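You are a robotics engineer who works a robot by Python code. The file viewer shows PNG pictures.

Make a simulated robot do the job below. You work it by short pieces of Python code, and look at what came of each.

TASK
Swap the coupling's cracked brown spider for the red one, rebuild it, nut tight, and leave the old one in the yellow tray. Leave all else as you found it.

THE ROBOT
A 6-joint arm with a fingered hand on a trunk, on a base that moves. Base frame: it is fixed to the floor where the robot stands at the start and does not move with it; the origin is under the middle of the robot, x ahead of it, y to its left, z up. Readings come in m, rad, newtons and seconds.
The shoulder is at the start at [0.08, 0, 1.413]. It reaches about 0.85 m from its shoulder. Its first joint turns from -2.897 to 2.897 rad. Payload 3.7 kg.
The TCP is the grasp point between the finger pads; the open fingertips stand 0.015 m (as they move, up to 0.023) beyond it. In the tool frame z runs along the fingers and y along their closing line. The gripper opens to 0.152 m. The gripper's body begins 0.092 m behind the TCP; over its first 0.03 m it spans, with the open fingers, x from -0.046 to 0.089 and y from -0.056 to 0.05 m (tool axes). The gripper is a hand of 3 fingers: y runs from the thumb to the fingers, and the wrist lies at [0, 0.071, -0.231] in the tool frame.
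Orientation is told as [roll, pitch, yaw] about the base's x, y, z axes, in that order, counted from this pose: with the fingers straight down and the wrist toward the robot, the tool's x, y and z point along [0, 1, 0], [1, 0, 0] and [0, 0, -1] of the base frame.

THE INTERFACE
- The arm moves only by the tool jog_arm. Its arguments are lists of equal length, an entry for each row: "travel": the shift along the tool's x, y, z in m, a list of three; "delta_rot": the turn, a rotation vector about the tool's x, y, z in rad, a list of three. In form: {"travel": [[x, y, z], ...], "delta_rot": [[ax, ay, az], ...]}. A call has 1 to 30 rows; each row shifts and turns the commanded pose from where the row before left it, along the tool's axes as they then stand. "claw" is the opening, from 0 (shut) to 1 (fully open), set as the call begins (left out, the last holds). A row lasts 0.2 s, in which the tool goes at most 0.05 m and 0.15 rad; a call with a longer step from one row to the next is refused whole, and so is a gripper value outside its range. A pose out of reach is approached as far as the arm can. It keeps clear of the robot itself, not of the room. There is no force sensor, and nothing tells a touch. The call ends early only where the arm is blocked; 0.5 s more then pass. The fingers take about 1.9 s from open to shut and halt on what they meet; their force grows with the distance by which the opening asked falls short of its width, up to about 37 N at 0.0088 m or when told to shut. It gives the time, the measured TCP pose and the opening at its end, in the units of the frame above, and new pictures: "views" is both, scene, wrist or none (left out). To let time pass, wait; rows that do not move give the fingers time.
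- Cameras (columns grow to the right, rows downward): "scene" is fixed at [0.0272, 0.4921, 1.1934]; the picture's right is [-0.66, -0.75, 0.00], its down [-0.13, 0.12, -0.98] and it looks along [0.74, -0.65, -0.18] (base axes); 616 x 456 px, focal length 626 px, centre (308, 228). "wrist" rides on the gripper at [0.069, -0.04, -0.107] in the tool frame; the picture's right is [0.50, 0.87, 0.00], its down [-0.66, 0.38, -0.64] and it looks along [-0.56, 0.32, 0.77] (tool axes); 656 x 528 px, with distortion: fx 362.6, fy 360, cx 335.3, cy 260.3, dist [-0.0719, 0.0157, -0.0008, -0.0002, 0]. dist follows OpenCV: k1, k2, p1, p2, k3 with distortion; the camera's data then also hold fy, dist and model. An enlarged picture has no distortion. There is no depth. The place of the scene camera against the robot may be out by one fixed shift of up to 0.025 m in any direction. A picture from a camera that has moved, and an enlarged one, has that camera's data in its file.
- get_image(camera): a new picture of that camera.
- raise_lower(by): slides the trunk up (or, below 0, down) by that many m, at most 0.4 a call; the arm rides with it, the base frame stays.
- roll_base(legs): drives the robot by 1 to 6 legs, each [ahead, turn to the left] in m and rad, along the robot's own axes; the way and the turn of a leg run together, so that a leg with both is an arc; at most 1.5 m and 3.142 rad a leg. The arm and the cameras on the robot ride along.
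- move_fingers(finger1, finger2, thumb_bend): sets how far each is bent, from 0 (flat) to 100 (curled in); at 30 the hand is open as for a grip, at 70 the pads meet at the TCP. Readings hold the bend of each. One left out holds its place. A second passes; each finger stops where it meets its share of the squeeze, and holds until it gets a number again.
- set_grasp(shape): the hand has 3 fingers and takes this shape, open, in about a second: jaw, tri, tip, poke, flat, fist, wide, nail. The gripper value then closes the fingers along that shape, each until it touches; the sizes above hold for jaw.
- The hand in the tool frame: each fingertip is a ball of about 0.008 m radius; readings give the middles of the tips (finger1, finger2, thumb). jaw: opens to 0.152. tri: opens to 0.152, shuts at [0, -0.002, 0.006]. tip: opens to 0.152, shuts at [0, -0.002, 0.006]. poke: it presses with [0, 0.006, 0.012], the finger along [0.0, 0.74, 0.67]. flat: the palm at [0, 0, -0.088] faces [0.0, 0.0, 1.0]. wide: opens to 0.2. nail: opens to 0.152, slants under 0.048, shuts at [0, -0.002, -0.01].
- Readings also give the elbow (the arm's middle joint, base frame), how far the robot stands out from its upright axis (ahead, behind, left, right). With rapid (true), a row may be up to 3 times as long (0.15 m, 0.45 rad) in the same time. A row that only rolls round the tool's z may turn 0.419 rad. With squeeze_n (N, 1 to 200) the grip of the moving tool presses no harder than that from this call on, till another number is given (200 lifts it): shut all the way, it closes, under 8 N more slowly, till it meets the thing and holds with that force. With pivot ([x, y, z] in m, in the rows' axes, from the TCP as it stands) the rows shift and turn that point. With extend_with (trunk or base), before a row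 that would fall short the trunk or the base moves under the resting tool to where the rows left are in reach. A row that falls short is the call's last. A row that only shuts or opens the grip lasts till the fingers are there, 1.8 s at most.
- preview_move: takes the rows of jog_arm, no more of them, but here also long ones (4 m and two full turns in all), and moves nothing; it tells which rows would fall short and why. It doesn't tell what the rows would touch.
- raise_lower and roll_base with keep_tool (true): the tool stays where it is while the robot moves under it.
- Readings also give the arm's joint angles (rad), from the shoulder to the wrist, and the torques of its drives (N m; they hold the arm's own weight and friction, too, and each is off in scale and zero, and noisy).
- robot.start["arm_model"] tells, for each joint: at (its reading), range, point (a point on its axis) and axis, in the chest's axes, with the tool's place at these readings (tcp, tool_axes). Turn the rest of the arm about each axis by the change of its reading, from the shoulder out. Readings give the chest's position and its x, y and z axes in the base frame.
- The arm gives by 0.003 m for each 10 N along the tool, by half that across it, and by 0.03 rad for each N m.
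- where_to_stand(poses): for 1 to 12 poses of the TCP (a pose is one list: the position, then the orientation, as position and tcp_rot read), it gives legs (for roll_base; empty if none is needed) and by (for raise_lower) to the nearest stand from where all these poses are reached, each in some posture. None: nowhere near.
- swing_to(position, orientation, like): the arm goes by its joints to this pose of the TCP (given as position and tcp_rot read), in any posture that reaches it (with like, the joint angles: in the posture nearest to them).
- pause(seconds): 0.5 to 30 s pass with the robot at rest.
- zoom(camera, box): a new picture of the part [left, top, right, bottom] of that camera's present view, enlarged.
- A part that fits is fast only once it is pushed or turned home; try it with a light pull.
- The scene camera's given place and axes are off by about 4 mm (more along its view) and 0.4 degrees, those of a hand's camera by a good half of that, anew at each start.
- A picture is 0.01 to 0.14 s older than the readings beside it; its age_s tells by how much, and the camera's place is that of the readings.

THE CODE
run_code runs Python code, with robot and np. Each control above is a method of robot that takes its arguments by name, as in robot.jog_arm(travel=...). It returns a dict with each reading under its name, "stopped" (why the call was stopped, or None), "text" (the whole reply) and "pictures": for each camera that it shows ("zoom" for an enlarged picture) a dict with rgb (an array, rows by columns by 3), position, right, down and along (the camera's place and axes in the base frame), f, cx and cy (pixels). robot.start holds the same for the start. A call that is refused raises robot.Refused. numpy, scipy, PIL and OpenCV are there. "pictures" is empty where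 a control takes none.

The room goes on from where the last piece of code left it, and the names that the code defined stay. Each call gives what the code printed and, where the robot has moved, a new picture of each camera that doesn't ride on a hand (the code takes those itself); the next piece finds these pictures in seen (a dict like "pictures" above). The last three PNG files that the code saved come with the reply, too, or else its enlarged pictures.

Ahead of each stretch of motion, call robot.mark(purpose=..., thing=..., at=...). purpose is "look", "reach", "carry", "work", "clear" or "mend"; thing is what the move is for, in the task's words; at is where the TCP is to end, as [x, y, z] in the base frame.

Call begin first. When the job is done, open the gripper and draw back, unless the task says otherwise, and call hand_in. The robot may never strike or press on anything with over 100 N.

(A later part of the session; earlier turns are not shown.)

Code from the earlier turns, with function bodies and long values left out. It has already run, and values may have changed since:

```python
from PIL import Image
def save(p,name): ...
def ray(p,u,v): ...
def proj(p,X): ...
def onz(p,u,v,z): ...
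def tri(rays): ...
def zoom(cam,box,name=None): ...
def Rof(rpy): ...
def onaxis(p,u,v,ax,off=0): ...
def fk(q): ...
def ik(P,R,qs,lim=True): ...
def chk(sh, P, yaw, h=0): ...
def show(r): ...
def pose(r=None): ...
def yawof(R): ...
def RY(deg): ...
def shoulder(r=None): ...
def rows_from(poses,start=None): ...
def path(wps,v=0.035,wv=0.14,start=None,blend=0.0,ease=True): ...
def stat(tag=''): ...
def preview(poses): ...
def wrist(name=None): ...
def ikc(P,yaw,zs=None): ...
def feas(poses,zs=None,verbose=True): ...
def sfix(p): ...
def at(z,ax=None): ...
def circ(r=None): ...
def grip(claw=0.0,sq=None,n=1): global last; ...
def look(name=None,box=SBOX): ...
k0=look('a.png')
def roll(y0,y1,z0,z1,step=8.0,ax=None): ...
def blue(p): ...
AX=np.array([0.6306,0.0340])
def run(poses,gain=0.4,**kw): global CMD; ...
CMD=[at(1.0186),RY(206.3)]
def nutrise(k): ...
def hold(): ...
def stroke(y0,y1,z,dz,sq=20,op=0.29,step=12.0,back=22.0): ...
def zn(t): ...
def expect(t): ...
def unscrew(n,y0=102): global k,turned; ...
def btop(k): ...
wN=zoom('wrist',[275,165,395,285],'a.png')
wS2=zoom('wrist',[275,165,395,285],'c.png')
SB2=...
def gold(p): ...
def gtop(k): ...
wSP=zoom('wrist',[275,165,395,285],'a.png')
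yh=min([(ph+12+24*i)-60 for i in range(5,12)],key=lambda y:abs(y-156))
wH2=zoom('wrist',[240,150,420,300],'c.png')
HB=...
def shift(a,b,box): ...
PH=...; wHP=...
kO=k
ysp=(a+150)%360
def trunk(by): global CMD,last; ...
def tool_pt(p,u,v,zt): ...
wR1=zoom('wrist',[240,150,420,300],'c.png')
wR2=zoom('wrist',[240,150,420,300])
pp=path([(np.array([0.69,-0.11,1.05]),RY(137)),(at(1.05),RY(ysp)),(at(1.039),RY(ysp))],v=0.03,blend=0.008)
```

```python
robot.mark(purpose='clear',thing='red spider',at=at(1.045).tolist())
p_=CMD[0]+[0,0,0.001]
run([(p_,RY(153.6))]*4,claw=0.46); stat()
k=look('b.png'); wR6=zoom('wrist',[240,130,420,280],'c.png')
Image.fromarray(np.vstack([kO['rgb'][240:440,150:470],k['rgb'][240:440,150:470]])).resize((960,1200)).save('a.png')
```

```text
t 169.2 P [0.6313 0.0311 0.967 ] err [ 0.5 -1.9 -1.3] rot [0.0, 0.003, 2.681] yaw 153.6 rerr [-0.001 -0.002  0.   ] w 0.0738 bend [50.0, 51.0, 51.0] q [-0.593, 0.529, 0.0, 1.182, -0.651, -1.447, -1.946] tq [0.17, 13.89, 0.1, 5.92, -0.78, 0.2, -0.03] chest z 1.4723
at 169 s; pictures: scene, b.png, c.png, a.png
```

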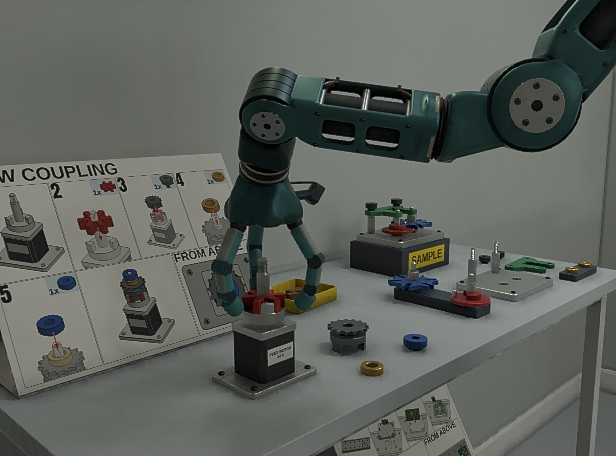

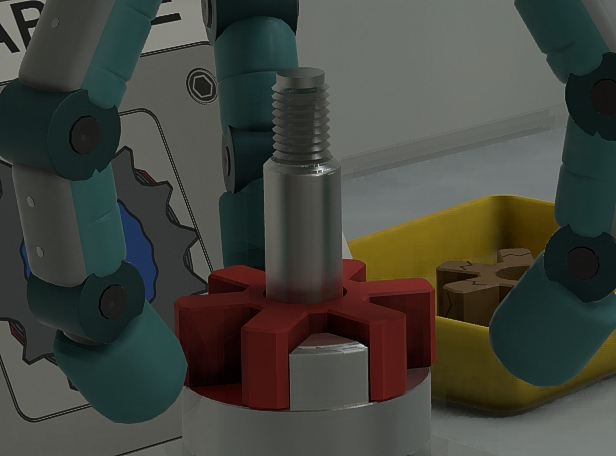

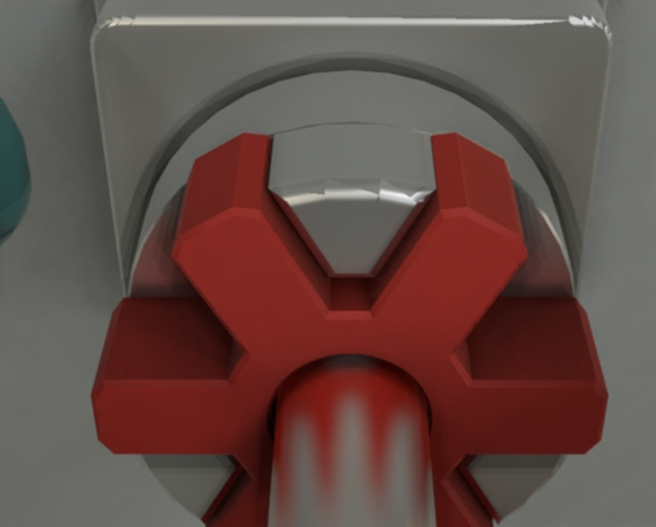

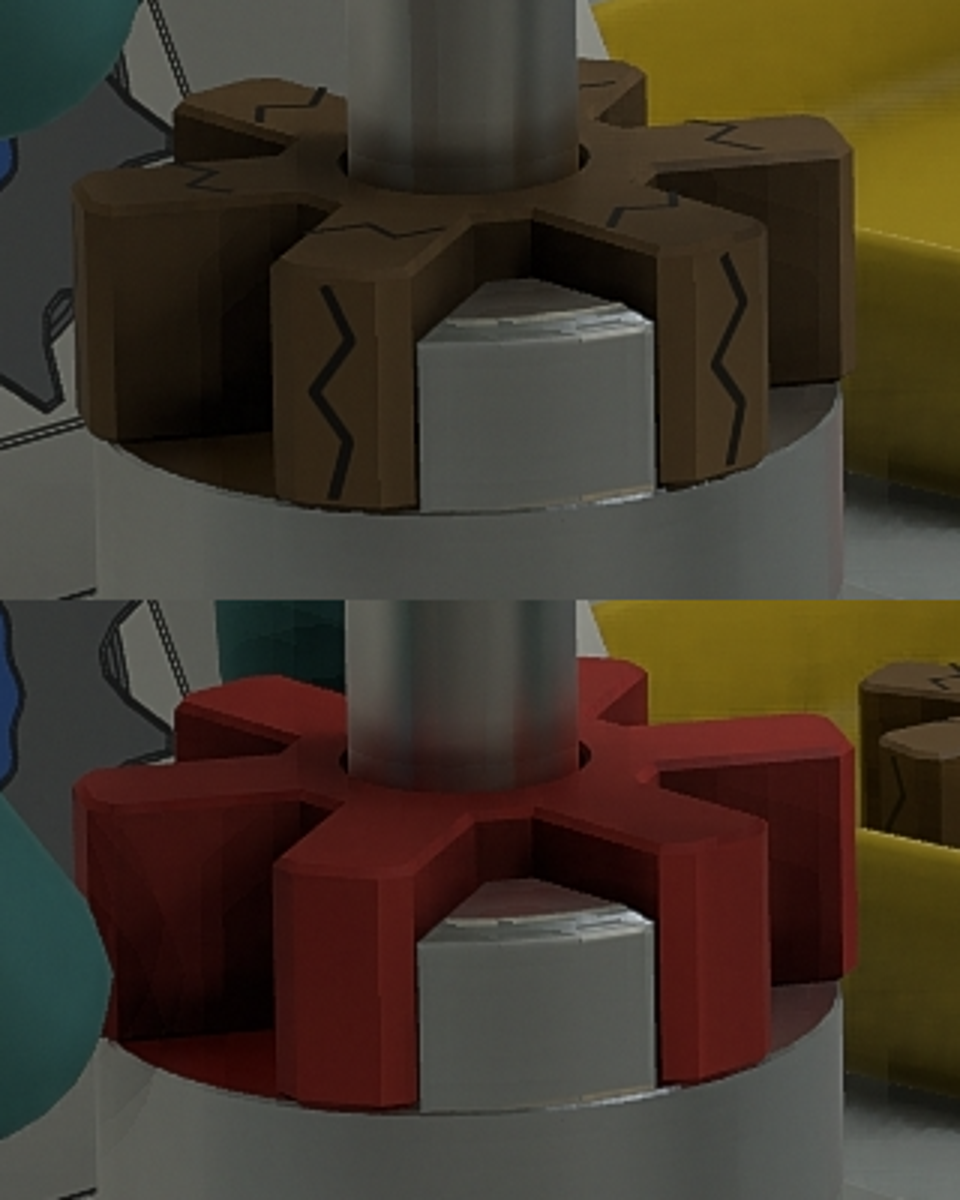

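```python
print(PH,tool_pt(wHP,346,338,-0.002))
CMD[0][:2]=0.5*(CMD[0][:2]+AX)
off=RY(yh)@(tool_pt(wHP,346,338,-0.002)-[0.0006,0,0]); HP2=PH[:2]+off[:2]; print(HP2)
pp=path([(at(1.0),RY(yh))],v=0.02,ease=False)
run(pp+path([(at(1.048),RY(yh)),(np.array([0.632,-0.085,1.046]),RY(yh)),(at(1.0,HP2),RY(yh))],v=0.035,blend=0.015,start=list(pp[-1]),ease=False)[:0]) if False else None
pp+=path([(at(1.048),RY(yh)),(np.array([0.632,-0.085,1.046]),RY(yh)),(at(1.0,HP2),RY(yh)),(at(0.918,HP2),RY(yh))],v=0.035,blend=0.015,start=list(pp[-1]))
print(np.array([p[0] for p in pp]))
robot.mark(purpose='reach',thing='sprocket hub',at=at(0.896,HP2).tolist())
run(pp,claw=0.49); stat()
wH4=zoom('wrist',[240,125,420,275],'c.png')
```

```text
[ 0.6329 -0.1178  0.8941] [ 0.     0.001 -0.002]
[ 0.6323 -0.1169]
[[ 0.6306  0.0337  0.9842]
 [ 0.6306  0.034   1.    ]
 [ 0.6306  0.034   1.0164]
 [ 0.6307  0.0267  1.0465]
 [ 0.6311 -0.0061  1.0473]
 [ 0.6315 -0.0389  1.0468]
 [ 0.6318 -0.0718  1.0462]
 [ 0.6321 -0.0975  1.028 ]
 [ 0.6323 -0.1145  1.    ]
 [ 0.6323 -0.1169  0.9673]
 [ 0.6323 -0.1169  0.9344]
 [ 0.6323 -0.1169  0.918 ]]
 t 172.1 P [ 0.6328 -0.1174  0.9195] err [ 0.3 -0.3  0.9] rot [0.0, 0.003, 2.681] yaw 153.6 rerr [-0.001 -0.002 -0.002] w 0.0748 bend [51.0, 51.0, 50.0] q [-0.3, 0.253, 0.0, 1.438, -0.56, -1.264, -2.182] tq [0.34, 9.39, 0.15, 6.75, -0.78, 0.36, 0.0] chest z 1.4723
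at 172 s; pictures: scene, c.png
```

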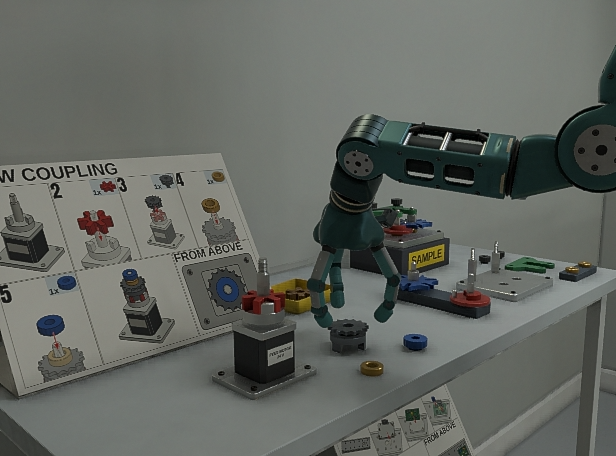

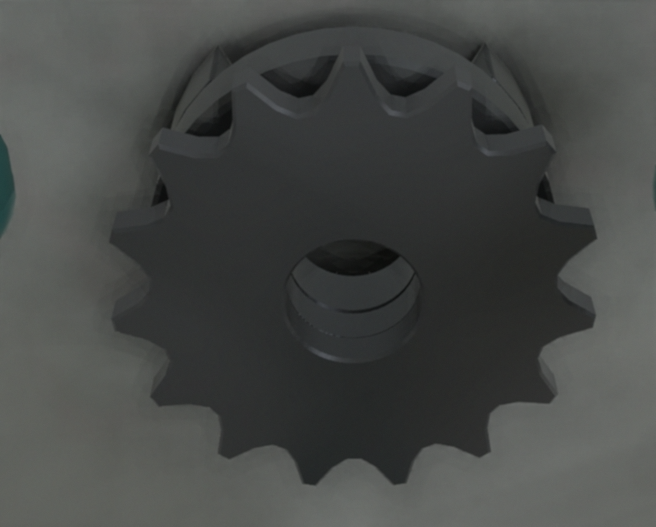

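```python
h=CMD[0][2]-0.8962
tp=tool_pt(wH4,353,301,h); print(h,tp,'tooth span',np.linalg.norm(tool_pt(wH4,111,237,h)-tool_pt(wH4,597,235,h)),np.linalg.norm(tool_pt(wH2,77,256,0)-tool_pt(wH2,634,252,0)))
off=CMD[1]@(tp-[0.0006,0,h]); HP2=CMD[0][:2]+off[:2]; print(HP2)
run(path([(at(0.8962,HP2),RY(yh))],v=0.01)); stat()
grip(0,15); stat(); print(circ())
wH5=zoom('wrist',[240,150,420,300],'c.png'); k=look('a.png',HB)
```

```text
0.022399999999999975 [0.0007 0.0015 0.0224] tooth span 0.05683181948585287 0.057235959374028186
[ 0.6312 -0.1166]
 t 173.0 P [ 0.6299 -0.1171  0.8968] err [-0.8 -0.3  0.4] rot [0.0, 0.003, 2.681] yaw 153.6 rerr [-0.001 -0.002 -0.002] w 0.0748 bend [51.0, 51.0, 50.0] q [-0.304, 0.251, 0.0, 1.356, -0.578, -1.196, -2.129] tq [0.57, 9.85, 0.3, 6.38, -0.82, 0.51, 0.04] chest z 1.4723
 t 174.3 P [ 0.63   -0.1172  0.8964] err [-0.7 -0.4 -0. ] rot [0.0, 0.003, 2.681] yaw 153.6 rerr [-0.001 -0.002 -0.002] w 0.0528 bend [57.0, 56.0, 56.0] q [-0.304, 0.25, 0.0, 1.356, -0.579, -1.194, -2.129] tq [0.43, 10.34, 0.33, 6.95, -0.8, 0.66, 0.03] chest z 1.4722
(array([-0.0021, -0.0005,  0.0061]), np.float64(0.03393123762117534), array([ 0.6314, -0.1155,  0.8903]))
at 174 s; pictures: scene, c.png, a.png
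```

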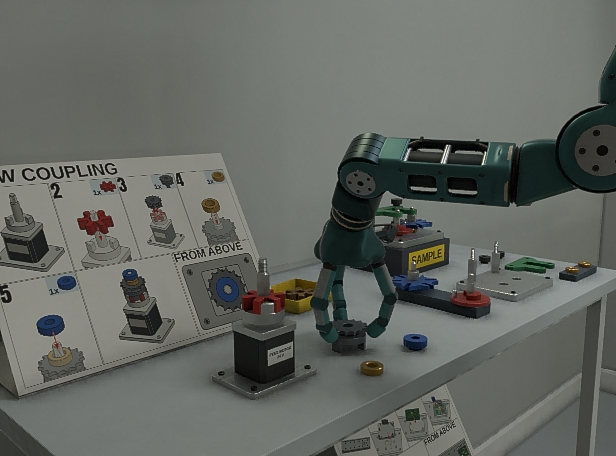

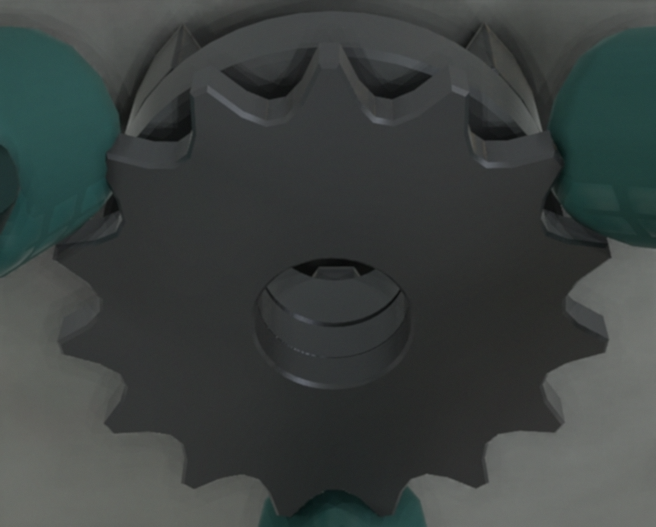

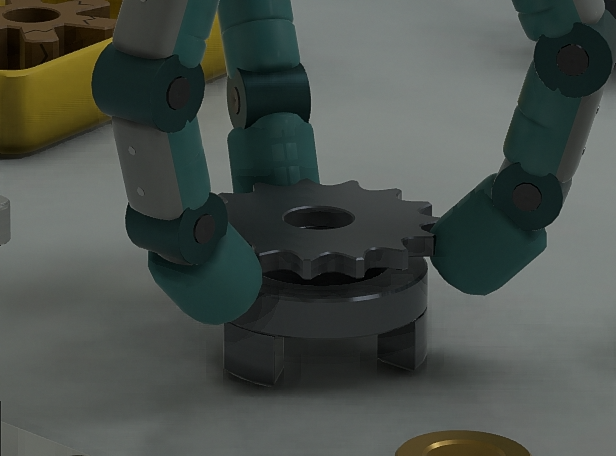

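```python
HA=np.array([0.6296,0.0340])
robot.mark(purpose='carry',thing='sprocket hub',at=at(0.992,HA).tolist())
pp=path([(np.r_[CMD[0][:2],0.92],RY(yh))],v=0.012,ease=False)
pp+=path([(at(1.0,HP2),RY(yh)),(np.array([0.631,-0.075,1.068]),RY(yh)),(at(1.07,HA),RY(yh))],v=0.03,blend=0.012,start=list(pp[-1]),ease=False)
pp+=path([(at(1.069,HA),RY(yh))],start=list(pp[-1]))
pp+=path([(at(1.044,HA),RY(yh))],v=0.009,start=list(pp[-1]))
print(np.array([p[0] for p in pp]))
if feas(pp):
    run(pp); stat()
    wH6=zoom('wrist',[240,130,420,280],'c.png'); k=look('b.png',[226,222,302,298]); wrist('a.png')
```

```text
[[ 0.6307 -0.1168  0.9082]
 [ 0.6307 -0.1168  0.92  ]
 [ 0.6308 -0.1167  0.9496]
 [ 0.631  -0.1166  0.9791]
 [ 0.6311 -0.1116  1.0079]
 [ 0.6311 -0.0963  1.0332]
 [ 0.631  -0.0808  1.0584]
 [ 0.6307 -0.0547  1.0684]
 [ 0.6304 -0.0251  1.0689]
 [ 0.63    0.0044  1.0695]
 [ 0.6296  0.034   1.07  ]
 [ 0.6296  0.034   1.069 ]
 [ 0.6296  0.034   1.0648]
 [ 0.6296  0.034   1.0565]
 [ 0.6296  0.034   1.0482]
 [ 0.6296  0.034   1.044 ]]
rows 16 min j6 -1.744 min j7 -2.370 min j4 1.41 bad []
 t 178.0 P [0.6296 0.0329 1.0436] err [ 0.  -0.7 -0.2] rot [0.0, 0.003, 2.681] yaw 153.6 rerr [-0.001 -0.002 -0.002] w 0.0531 bend [58.0, 56.0, 56.0] q [-0.599, 0.564, 0.0, 1.412, -0.649, -1.66, -2.101] tq [0.34, 15.28, -0.09, 7.35, -1.0, 0.47, 0.02] chest z 1.4723
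at 178 s; pictures: scene, c.png, b.png, a.png
```

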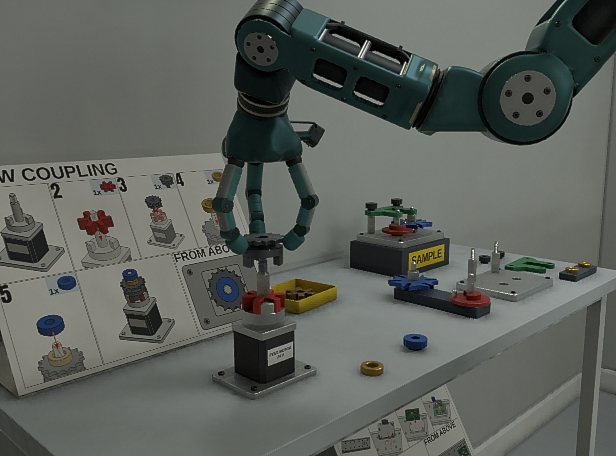

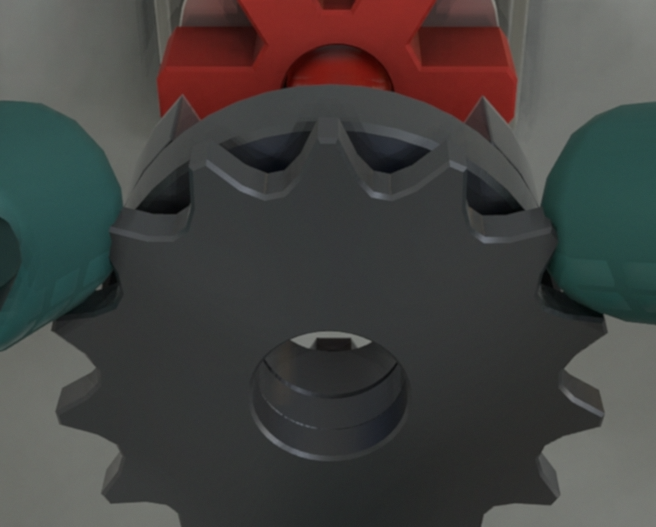

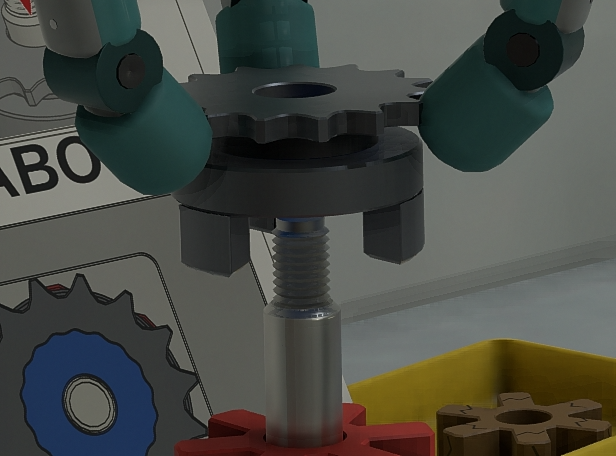

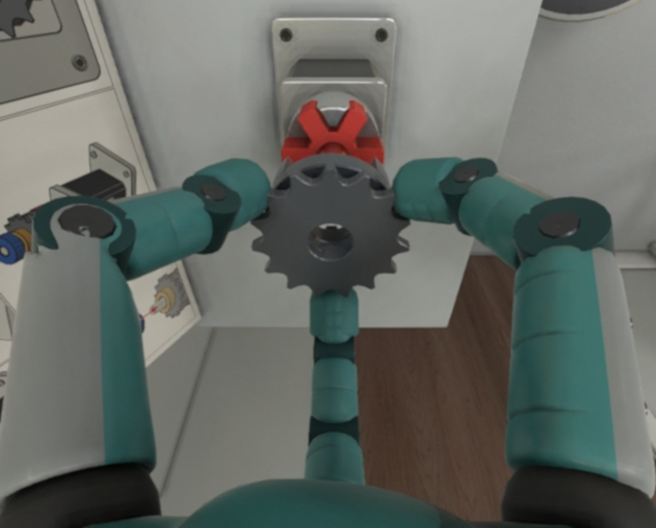

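```python
HA=CMD[0][:2]+np.array([-0.0004,-0.0005]); print(HA)
run(path([(at(1.04,HA),RY(yh)),(at(1.008,HA),RY(yh))],v=0.007)); stat()
wH7=zoom('wrist',[240,130,420,280],'c.png'); k=look('b.png')
```

```text
[0.6292 0.0331]
 t 179.9 P [0.6302 0.0327 1.0064] err [ 0.6 -0.2 -1. ] rot [0.0, 0.003, 2.681] yaw 153.6 rerr [-0.001 -0.002 -0.002] w 0.0531 bend [58.0, 56.0, 56.0] q [-0.599, 0.539, 0.0, 1.311, -0.646, -1.56, -2.028] tq [0.78, 15.15, 0.32, 7.83, -0.95, 0.69, 0.09] chest z 1.4723
at 180 s; pictures: scene, c.png, b.png
```

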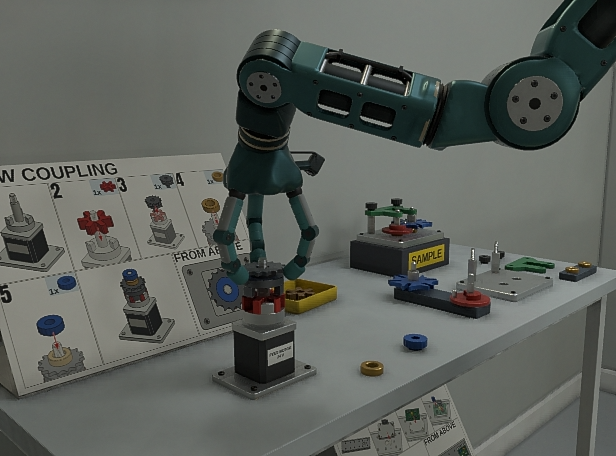

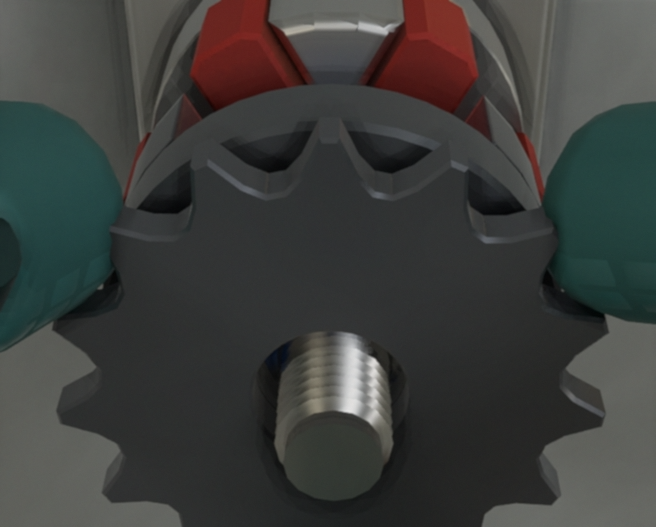

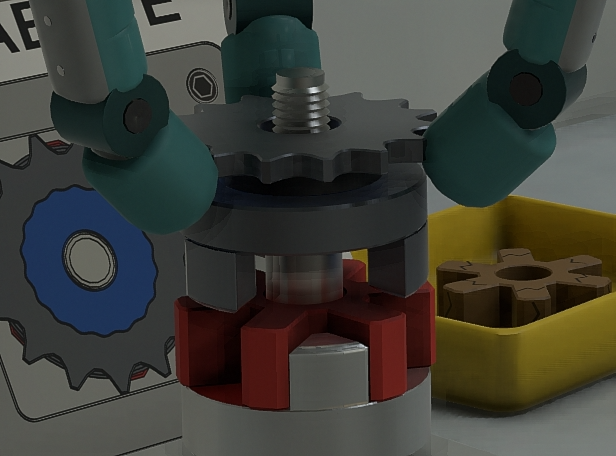

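```python
robot.mark(purpose='work',thing='sprocket hub',at=at(0.991,HA).tolist())
run(path([(at(0.9903,HA),RY(yh))],v=0.004)); stat()
wH8=zoom('wrist',[240,130,420,280],'c.png'); k=look('b.png')
print(shift(k0,k,(235,215,400,325)))
```

```text
t 181.6 P [0.6306 0.0333 0.9922] err [0.8 0.1 1.1] rot [0.0, 0.003, 2.681] yaw 153.6 rerr [-0.001 -0.002 -0.002] w 0.0532 bend [57.0, 56.0, 56.0] q [-0.599, 0.536, 0.0, 1.257, -0.648, -1.515, -1.991] tq [0.75, 15.16, 0.0, 6.31, -0.65, 1.17, 0.25] chest z 1.4733
(-2, 0, 0.8)
at 182 s; pictures: scene, c.png, b.png
```

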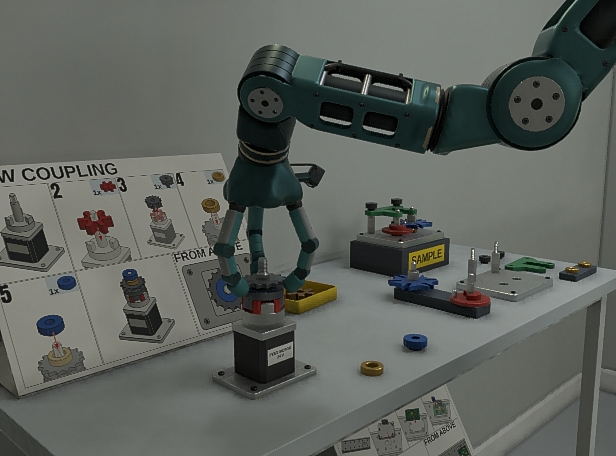

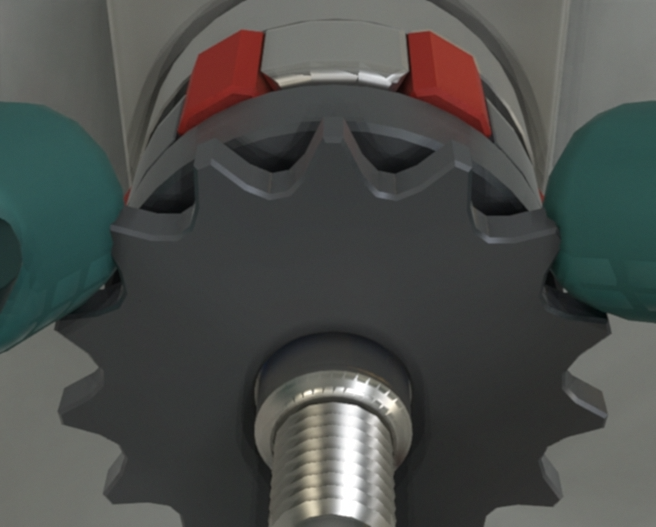

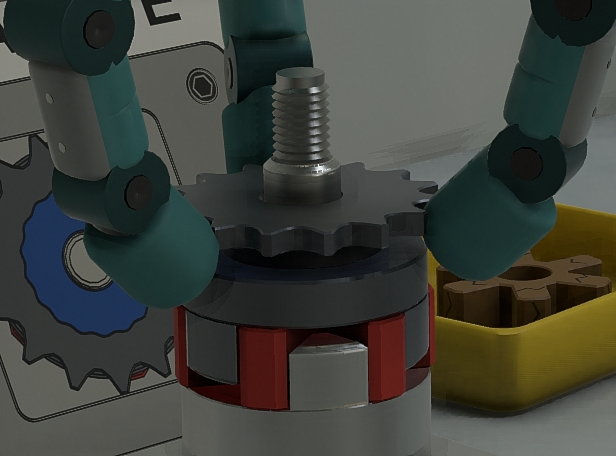

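```python
robot.mark(purpose='clear',thing='sprocket hub',at=at(1.045).tolist())
grip(0.46); k=look('b.png'); print(shift(k0,k,(235,215,400,325)))
off=RY(168)@(tool_pt(wSP,304,304,0.003)-[0.0006,0,0.003]); SP2=np.array([0.5472,-0.0776])+off[:2]; print(SP2)
robot.mark(purpose='reach',thing='spacer',at=at(0.875,SP2).tolist())
pp=path([(np.r_[CMD[0][:2],1.012],RY(yh))],v=0.012,ease=False)
pp+=path([(at(1.05),RY(156)),(np.array([0.562,-0.06,1.04]),RY(164)),(at(0.96,SP2),RY(168)),(at(0.893,SP2),RY(168))],v=0.035,blend=0.015,start=list(pp[-1]))
print(np.array([p[0] for p in pp]))
run(pp[:3]); run(pp[3:],claw=0.28); stat()
wS4=zoom('wrist',[275,145,395,265],'c.png')
```

```text
(-2, 0, 0.83)
[ 0.549  -0.0779]
[[ 0.6298  0.0332  1.0015]
 [ 0.6298  0.0332  1.012 ]
 [ 0.6301  0.0335  1.0284]
 [ 0.6203  0.0198  1.0485]
 [ 0.601  -0.0065  1.0457]
 [ 0.5818 -0.0328  1.0429]
 [ 0.5633 -0.0582  1.0361]
 [ 0.5565 -0.0676  1.006 ]
 [ 0.5513 -0.0747  0.9745]
 [ 0.549  -0.0779  0.9421]
 [ 0.549  -0.0779  0.9094]
 [ 0.549  -0.0779  0.893 ]]
 t 186.1 P [ 0.5485 -0.0789  0.8933] err [-0.3 -0.6  0.2] rot [0.002, -0.007, 2.927] yaw 167.7 rerr [-0.     0.004 -0.003] w 0.0411 bend [59.0, 59.0, 59.0] q [-0.483, 0.061, 0.0, 1.602, -0.532, -1.215, -2.225] tq [0.24, 6.58, 0.29, 6.59, -0.72, 0.4, -0.03] chest z 1.4738
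at 186 s; pictures: scene, b.png, c.png
```

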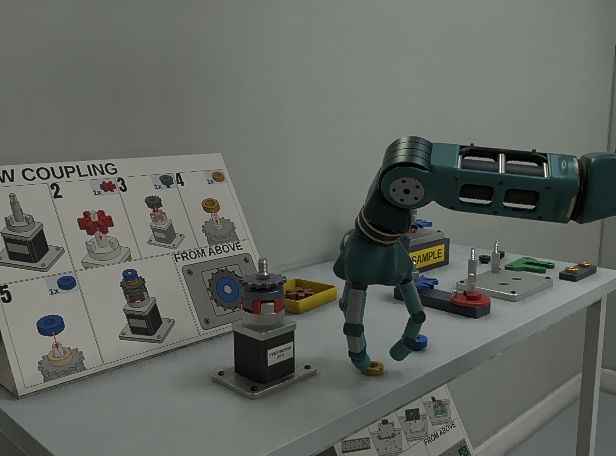

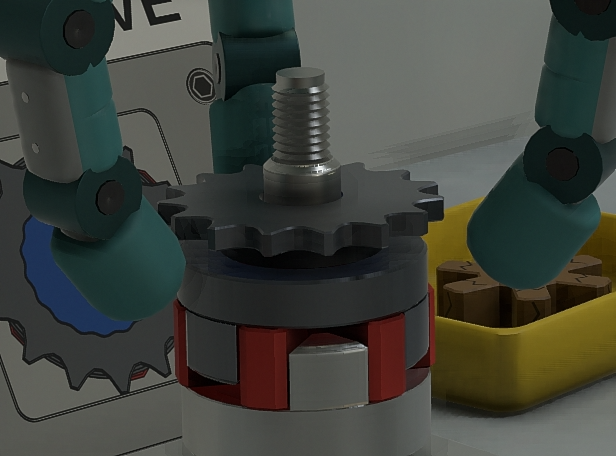

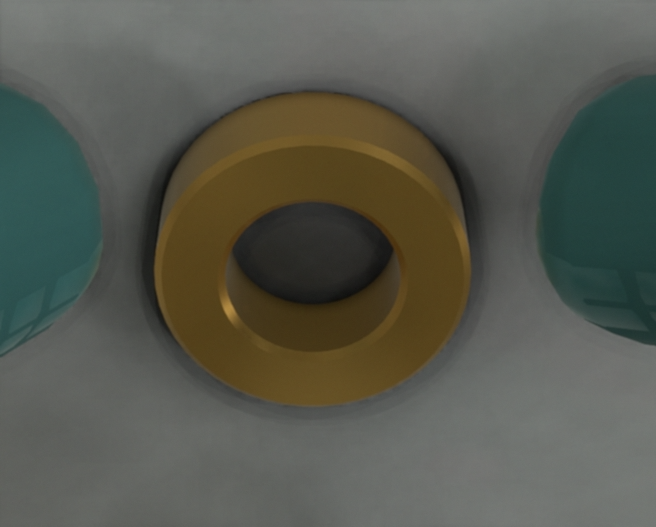

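```python
h=CMD[0][2]-0.8715
tp=tool_pt(wS4,313,277,h); print(tp,np.linalg.norm(tool_pt(wS4,155,277,h)-tool_pt(wS4,471,277,h)),np.linalg.norm(tool_pt(wS2,153,300,0.004)-tool_pt(wS2,498,300,0.004)))
off=CMD[1]@(tp-[0.0006,0,h]); SP2=CMD[0][:2]+off[:2]; print(SP2)
run(path([(at(0.8755,SP2),RY(168))],v=0.007),claw=0.24); stat()
k=look('a.png',SB2); wS5=zoom('wrist',[275,165,395,285],'c.png')
```

```text
[ 0.001  -0.0014  0.0216] 0.0302463377014879 0.03002138973746857
[ 0.55   -0.0789]
 t 187.3 P [ 0.5494 -0.078   0.8755] err [-0.4  0.6  0. ] rot [-0.004, -0.004, 2.937] yaw 168.3 rerr [0.003 0.002 0.003] w 0.0365 bend [61.0, 61.0, 60.0] q [-0.48, 0.065, 0.0, 1.529, -0.543, -1.141, -2.194] tq [0.94, 6.05, 0.3, 5.32, -0.45, 0.64, 0.0] chest z 1.4738
at 187 s; pictures: scene, a.png, c.png
```

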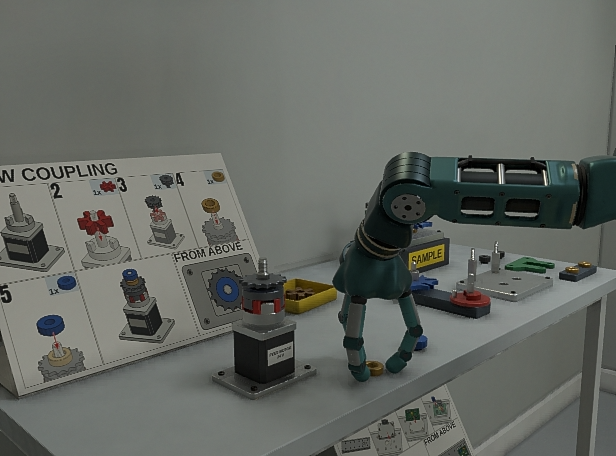

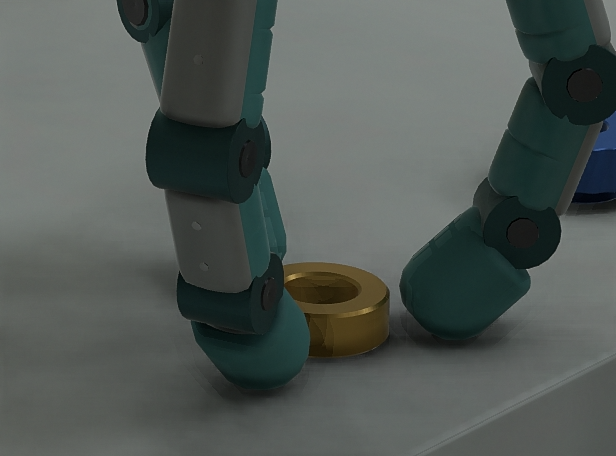

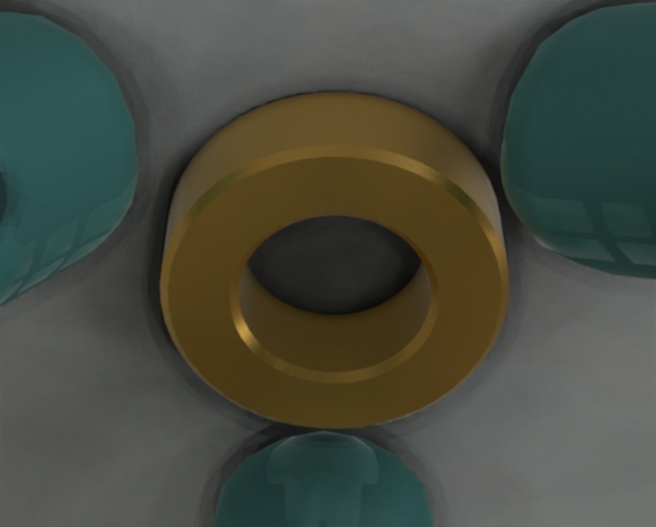

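```python
grip(0,8); stat(); print(circ())
wS6=zoom('wrist',[275,165,395,285])
robot.mark(purpose='carry',thing='spacer',at=at(1.006).tolist())
run(path([(CMD[0]+[0,0,0.012],RY(168))],v=0.006)); stat()
k=look('a.png',SB2); wS7=zoom('wrist',[275,165,395,285])
Image.fromarray(np.hstack([wS6['rgb'],wS7['rgb']])).save('c.png')
```

```text
t 188.3 P [ 0.5493 -0.0782  0.875 ] err [-0.5  0.4 -0.5] rot [-0.004, -0.004, 2.937] yaw 168.3 rerr [0.003 0.002 0.003] w 0.0272 bend [63.0, 64.0, 63.0] q [-0.48, 0.063, 0.0, 1.531, -0.543, -1.14, -2.194] tq [0.39, 6.73, 0.57, 5.09, -0.58, 0.43, 0.06] chest z 1.4737
(array([0.0002, 0.0008, 0.0067]), np.float64(0.021217327772431224), array([ 0.5484, -0.0782,  0.8683]))
 t 189.2 P [ 0.55   -0.0785  0.8852] err [ 0.1  0.  -1.4] rot [0.001, 0.003, 2.938] yaw 168.3 rerr [-0.001 -0.002  0.004] w 0.0273 bend [63.0, 64.0, 63.0] q [-0.485, 0.058, 0.0, 1.58, -0.545, -1.18, -2.215] tq [0.67, 8.11, -0.1, 5.87, -0.7, 0.48, -0.01] chest z 1.4738
at 189 s; pictures: scene, a.png, c.png
```

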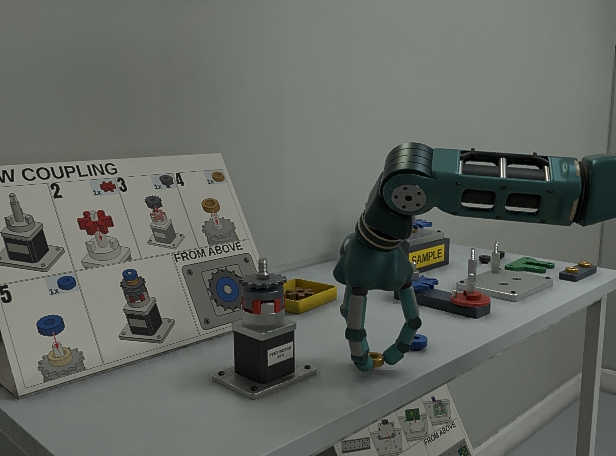

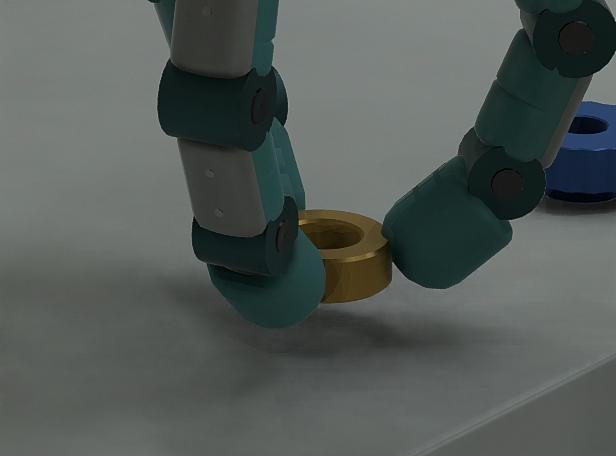

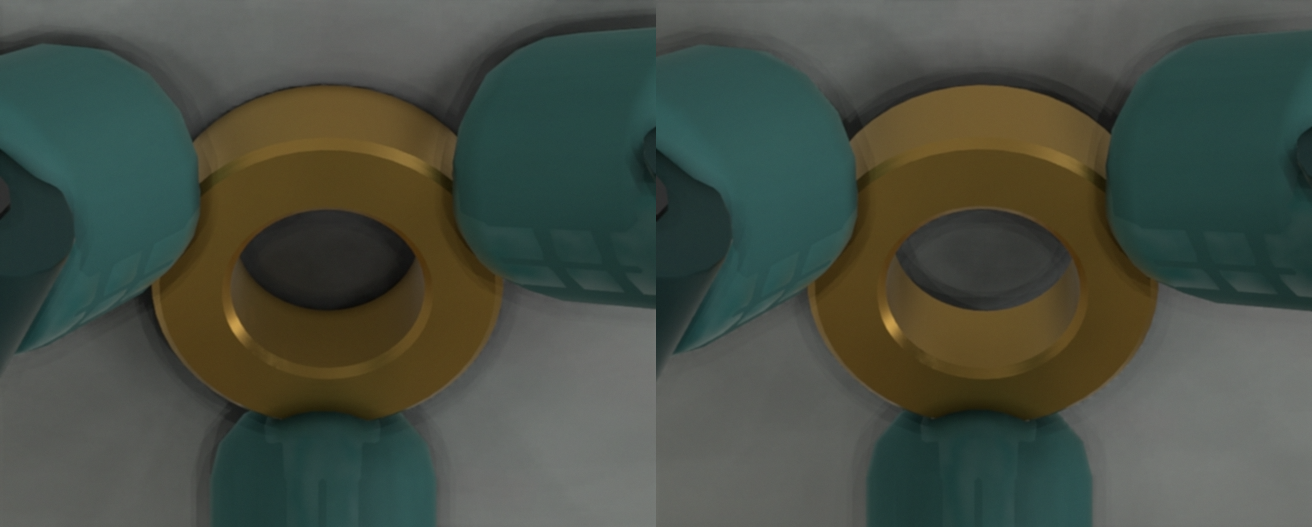

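```python
tp=tool_pt(wS7,327,293,0.004); print(tp)
off=RY(170)@(tp-[0.0006,0,0.004]); SA=AX-off[:2]; print(SA)
pp=path([(at(0.96,SP2),RY(168)),(np.array([0.565,-0.058,1.042]),RY(169)),(at(1.048,SA),RY(170))],v=0.03,blend=0.012,ease=False)
pp+=path([(at(1.036,SA),RY(170))],v=0.006,start=list(pp[-1]))
if feas(pp):
    run(pp); stat()
    wS8=zoom('wrist',[275,145,395,265],'c.png'); k=look('b.png',[226,222,302,298])
```

```text
[ 0.0019 -0.0003  0.004 ]
[0.6305 0.0353]
rows 12 min j6 -1.662 min j7 -2.481 min j4 1.47 bad []
 t 191.9 P [0.6291 0.0368 1.0368] err [-0.9  0.9  0.5] rot [0.002, -0.004, 2.967] yaw 170.0 rerr [-0.001  0.003 -0.   ] w 0.0273 bend [63.0, 64.0, 63.0] q [-0.581, 0.513, 0.0, 1.473, -0.529, -1.52, -2.339] tq [0.7, 13.58, 0.15, 6.08, -0.59, 0.66, -0.04] chest z 1.4744
at 192 s; pictures: scene, c.png, b.png
```

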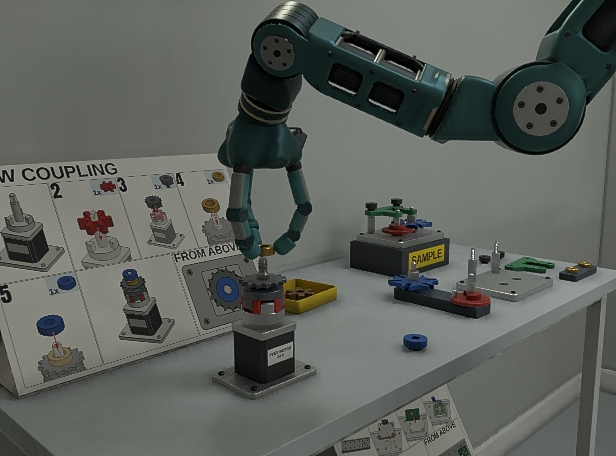

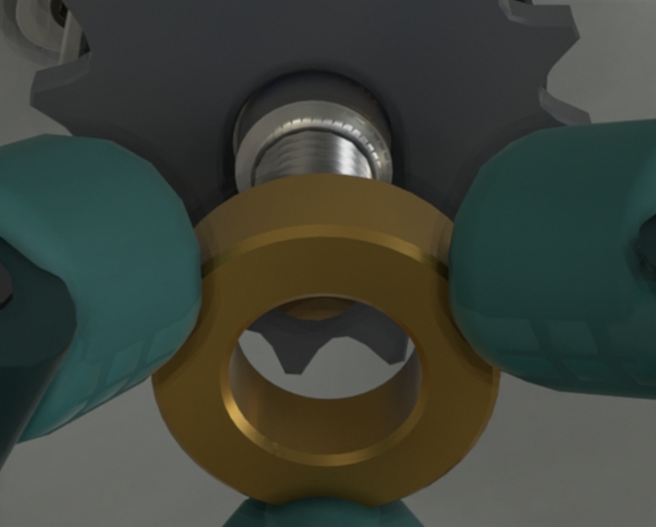

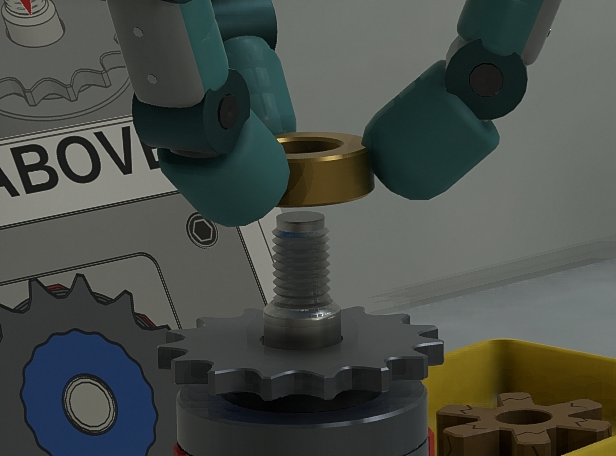

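```python
print(tool_pt(wS8,313.5,165,0.038),tool_pt(wS8,326,381,0.004))
SA=CMD[0][:2]+np.array([0.0013,-0.0004]); print(SA)
run(path([(at(1.033,SA),RY(170)),(at(1.017,SA),RY(170))],v=0.006)); stat()
wS9=zoom('wrist',[275,165,395,285],'c.png'); k=look('b.png')
```

```text
[ 0.0037 -0.0031  0.038 ] [ 0.0019 -0.0004  0.004 ]
[0.6313 0.0355]
 t 193.2 P [0.6314 0.0362 1.0175] err [0.1 0.4 0.3] rot [0.002, -0.004, 2.967] yaw 170.0 rerr [-0.001  0.003 -0.   ] w 0.0273 bend [63.0, 64.0, 63.0] q [-0.576, 0.504, 0.0, 1.412, -0.529, -1.456, -2.307] tq [0.73, 13.33, 0.11, 6.21, -0.74, 0.59, 0.05] chest z 1.4748
at 193 s; pictures: scene, c.png, b.png
```

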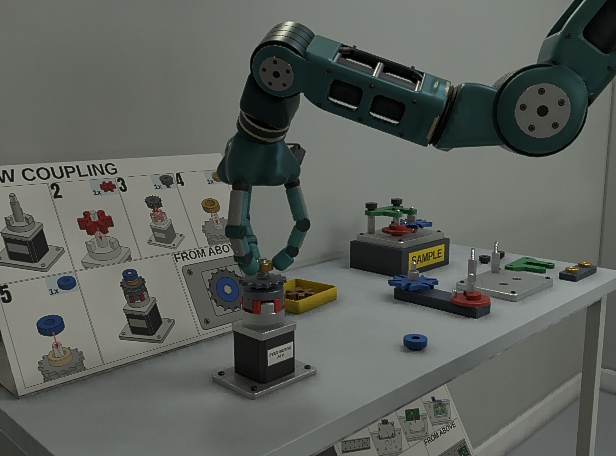

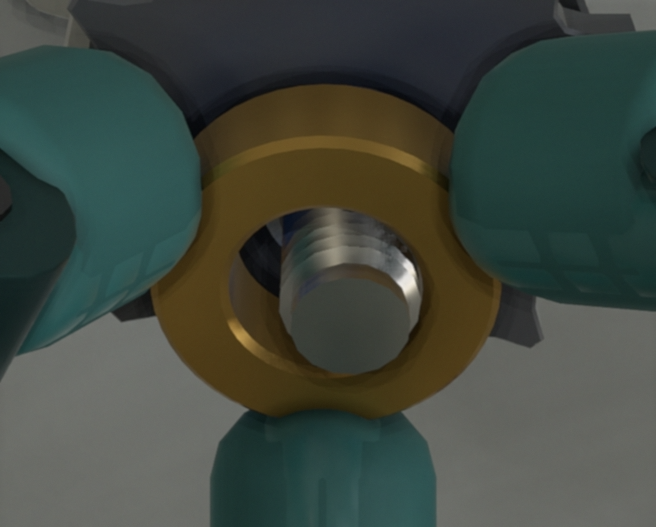

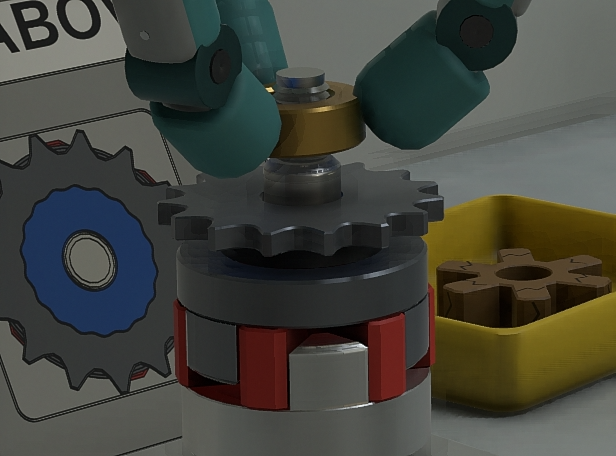

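```python
SA=CMD[0][:2]+np.array([-0.0018,-0.0004]); print(SA)
run([(at(1.0165,SA),RY(170)),(at(1.015,SA),RY(170)),(at(1.0135,SA),RY(170))]); stat()
wS9=zoom('wrist',[275,165,395,285],'c.png'); k=look('b.png')
```

```text
[0.6295 0.0354]
 t 194.1 P [0.63   0.0346 1.0127] err [ 0.3 -0.5 -0.5] rot [0.002, -0.004, 2.967] yaw 170.0 rerr [-0.001  0.003 -0.   ] w 0.0273 bend [63.0, 64.0, 63.0] q [-0.576, 0.496, 0.0, 1.412, -0.531, -1.449, -2.302] tq [0.67, 13.82, 0.15, 6.2, -0.74, 0.58, 0.01] chest z 1.4748
at 194 s; pictures: scene, c.png, b.png
```

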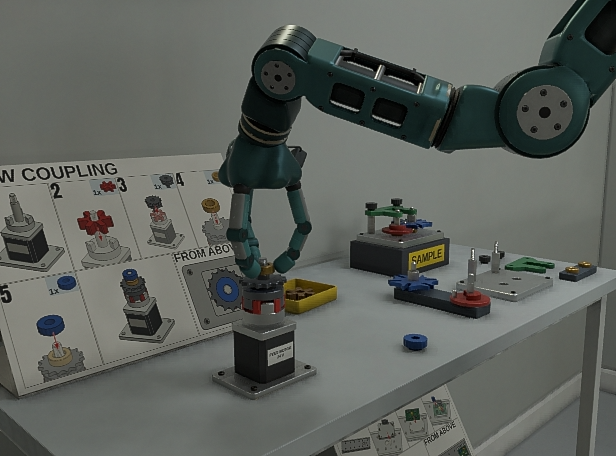

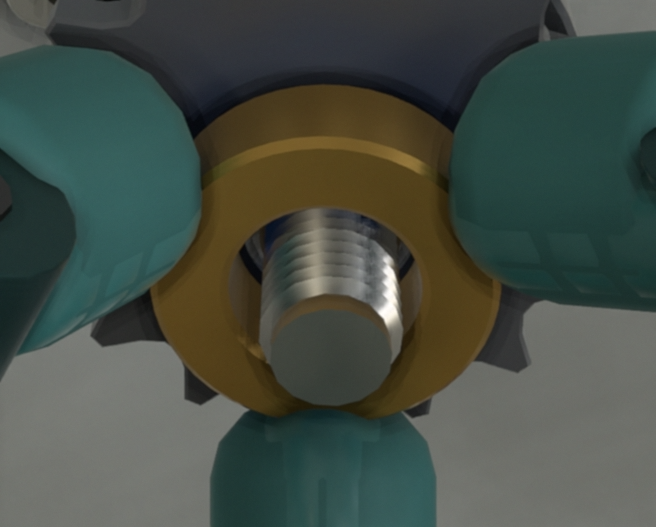

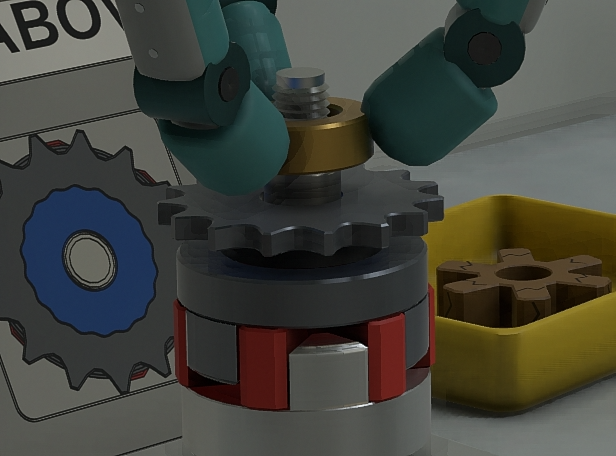

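```python
run(path([(CMD[0]+[-0.0002,0,-0.0070],RY(170))],v=0.003)); stat()
k=look('a.png')
m=gold(k)[120:240,310:350]; ys=np.where(m.sum(1)>15)[0]+120; print(ys.min(),ys.max())
if ys.max()>204:
    robot.mark(purpose='clear',thing='spacer',at=at(1.045).tolist())
    p_=CMD[0]+[0,0,0.0005]
    run([(p_,RY(170))]*3,claw=0.31); stat()
    k=look('b.png'); wS9=zoom('wrist',[275,165,395,285],'c.png')
```

```text
t 195.0 P [0.6302 0.0358 1.0066] err [0.4 0.4 0.3] rot [0.0, -0.002, 2.965] yaw 169.9 rerr [ 0.     0.001 -0.001] w 0.0273 bend [63.0, 64.0, 63.0] q [-0.576, 0.489, 0.0, 1.398, -0.531, -1.429, -2.29] tq [0.69, 12.72, 0.42, 5.63, -0.9, 0.22, -0.17] chest z 1.4748
133 205
 t 196.1 P [0.6299 0.034  1.0073] err [ 0.1 -0.8  0.3] rot [-0.001, 0.001, 2.966] yaw 169.9 rerr [ 0.    -0.001 -0.001] w 0.0443 bend [59.0, 58.0, 58.0] q [-0.579, 0.485, 0.0, 1.405, -0.536, -1.429, -2.29] tq [0.7, 14.12, -0.32, 6.22, -0.64, 0.46, -0.03] chest z 1.4748
at 196 s; pictures: scene, a.png, b.png, c.png
```

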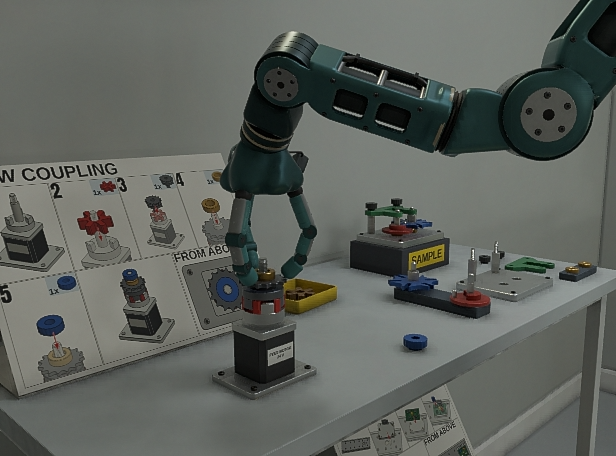

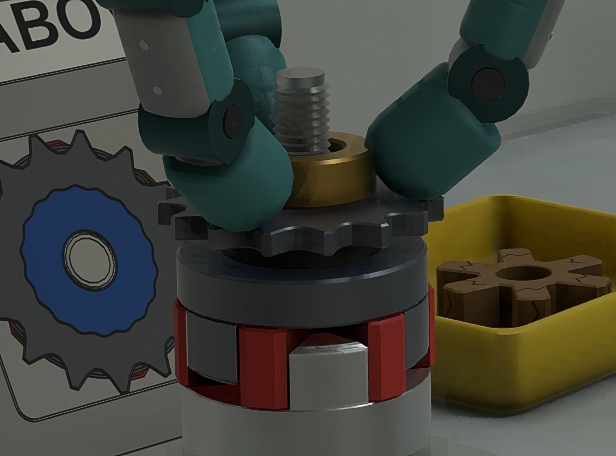

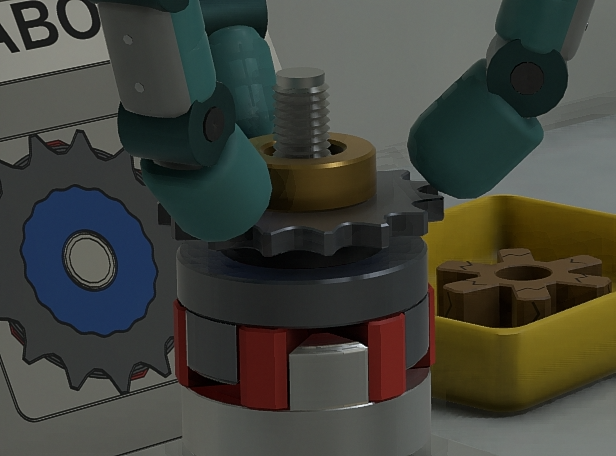

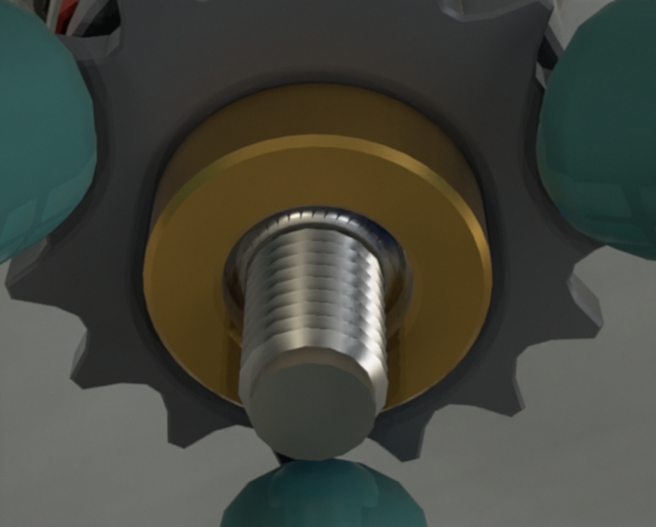

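```python
off=RY(160)@(tool_pt(wN,340,322,0.0007)-[0.0005,0.0003,0.0007]); NP2=np.array([0.5657,-0.1855])+off[:2]; print(NP2)
robot.mark(purpose='reach',thing='nut',at=at(0.8785,NP2).tolist())
pp=path([(np.r_[CMD[0][:2],1.034],RY(170))],v=0.014,ease=False)
pp+=path([(np.r_[CMD[0][:2],1.05],RY(170)),(np.array([0.595,-0.08,1.04]),RY(166)),(at(0.94,NP2),RY(160)),(at(0.90,NP2),RY(160))],v=0.035,blend=0.012,start=list(pp[-1]))
print(np.array([p[0] for p in pp]))
run(pp); stat()
wN1=zoom('wrist',[275,145,395,265],'c.png')
```

```text
[ 0.5646 -0.1866]
[[ 0.6298  0.0348  1.0205]
 [ 0.6298  0.0348  1.034 ]
 [ 0.6284  0.0302  1.0479]
 [ 0.6192 -0.0001  1.047 ]
 [ 0.61   -0.0305  1.0443]
 [ 0.6008 -0.0608  1.0417]
 [ 0.5924 -0.089   1.0315]
 [ 0.5859 -0.1118  1.0102]
 [ 0.5794 -0.1345  0.9888]
 [ 0.5729 -0.1573  0.9675]
 [ 0.5665 -0.1799  0.9461]
 [ 0.5646 -0.1866  0.9159]
 [ 0.5646 -0.1866  0.9   ]]
 t 199.2 P [ 0.5627 -0.185   0.8971] err [-1.1  0.9 -1.7] rot [0.0, 0.006, 2.795] yaw 160.1 rerr [-0.001 -0.003  0.001] w 0.0464 bend [58.0, 58.0, 58.0] q [-0.171, -0.035, 0.0, 1.726, -0.454, -1.143, -2.403] tq [0.27, 6.63, -0.08, 6.49, -0.63, 0.58, -0.02] chest z 1.4748
at 199 s; pictures: scene, c.png
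```

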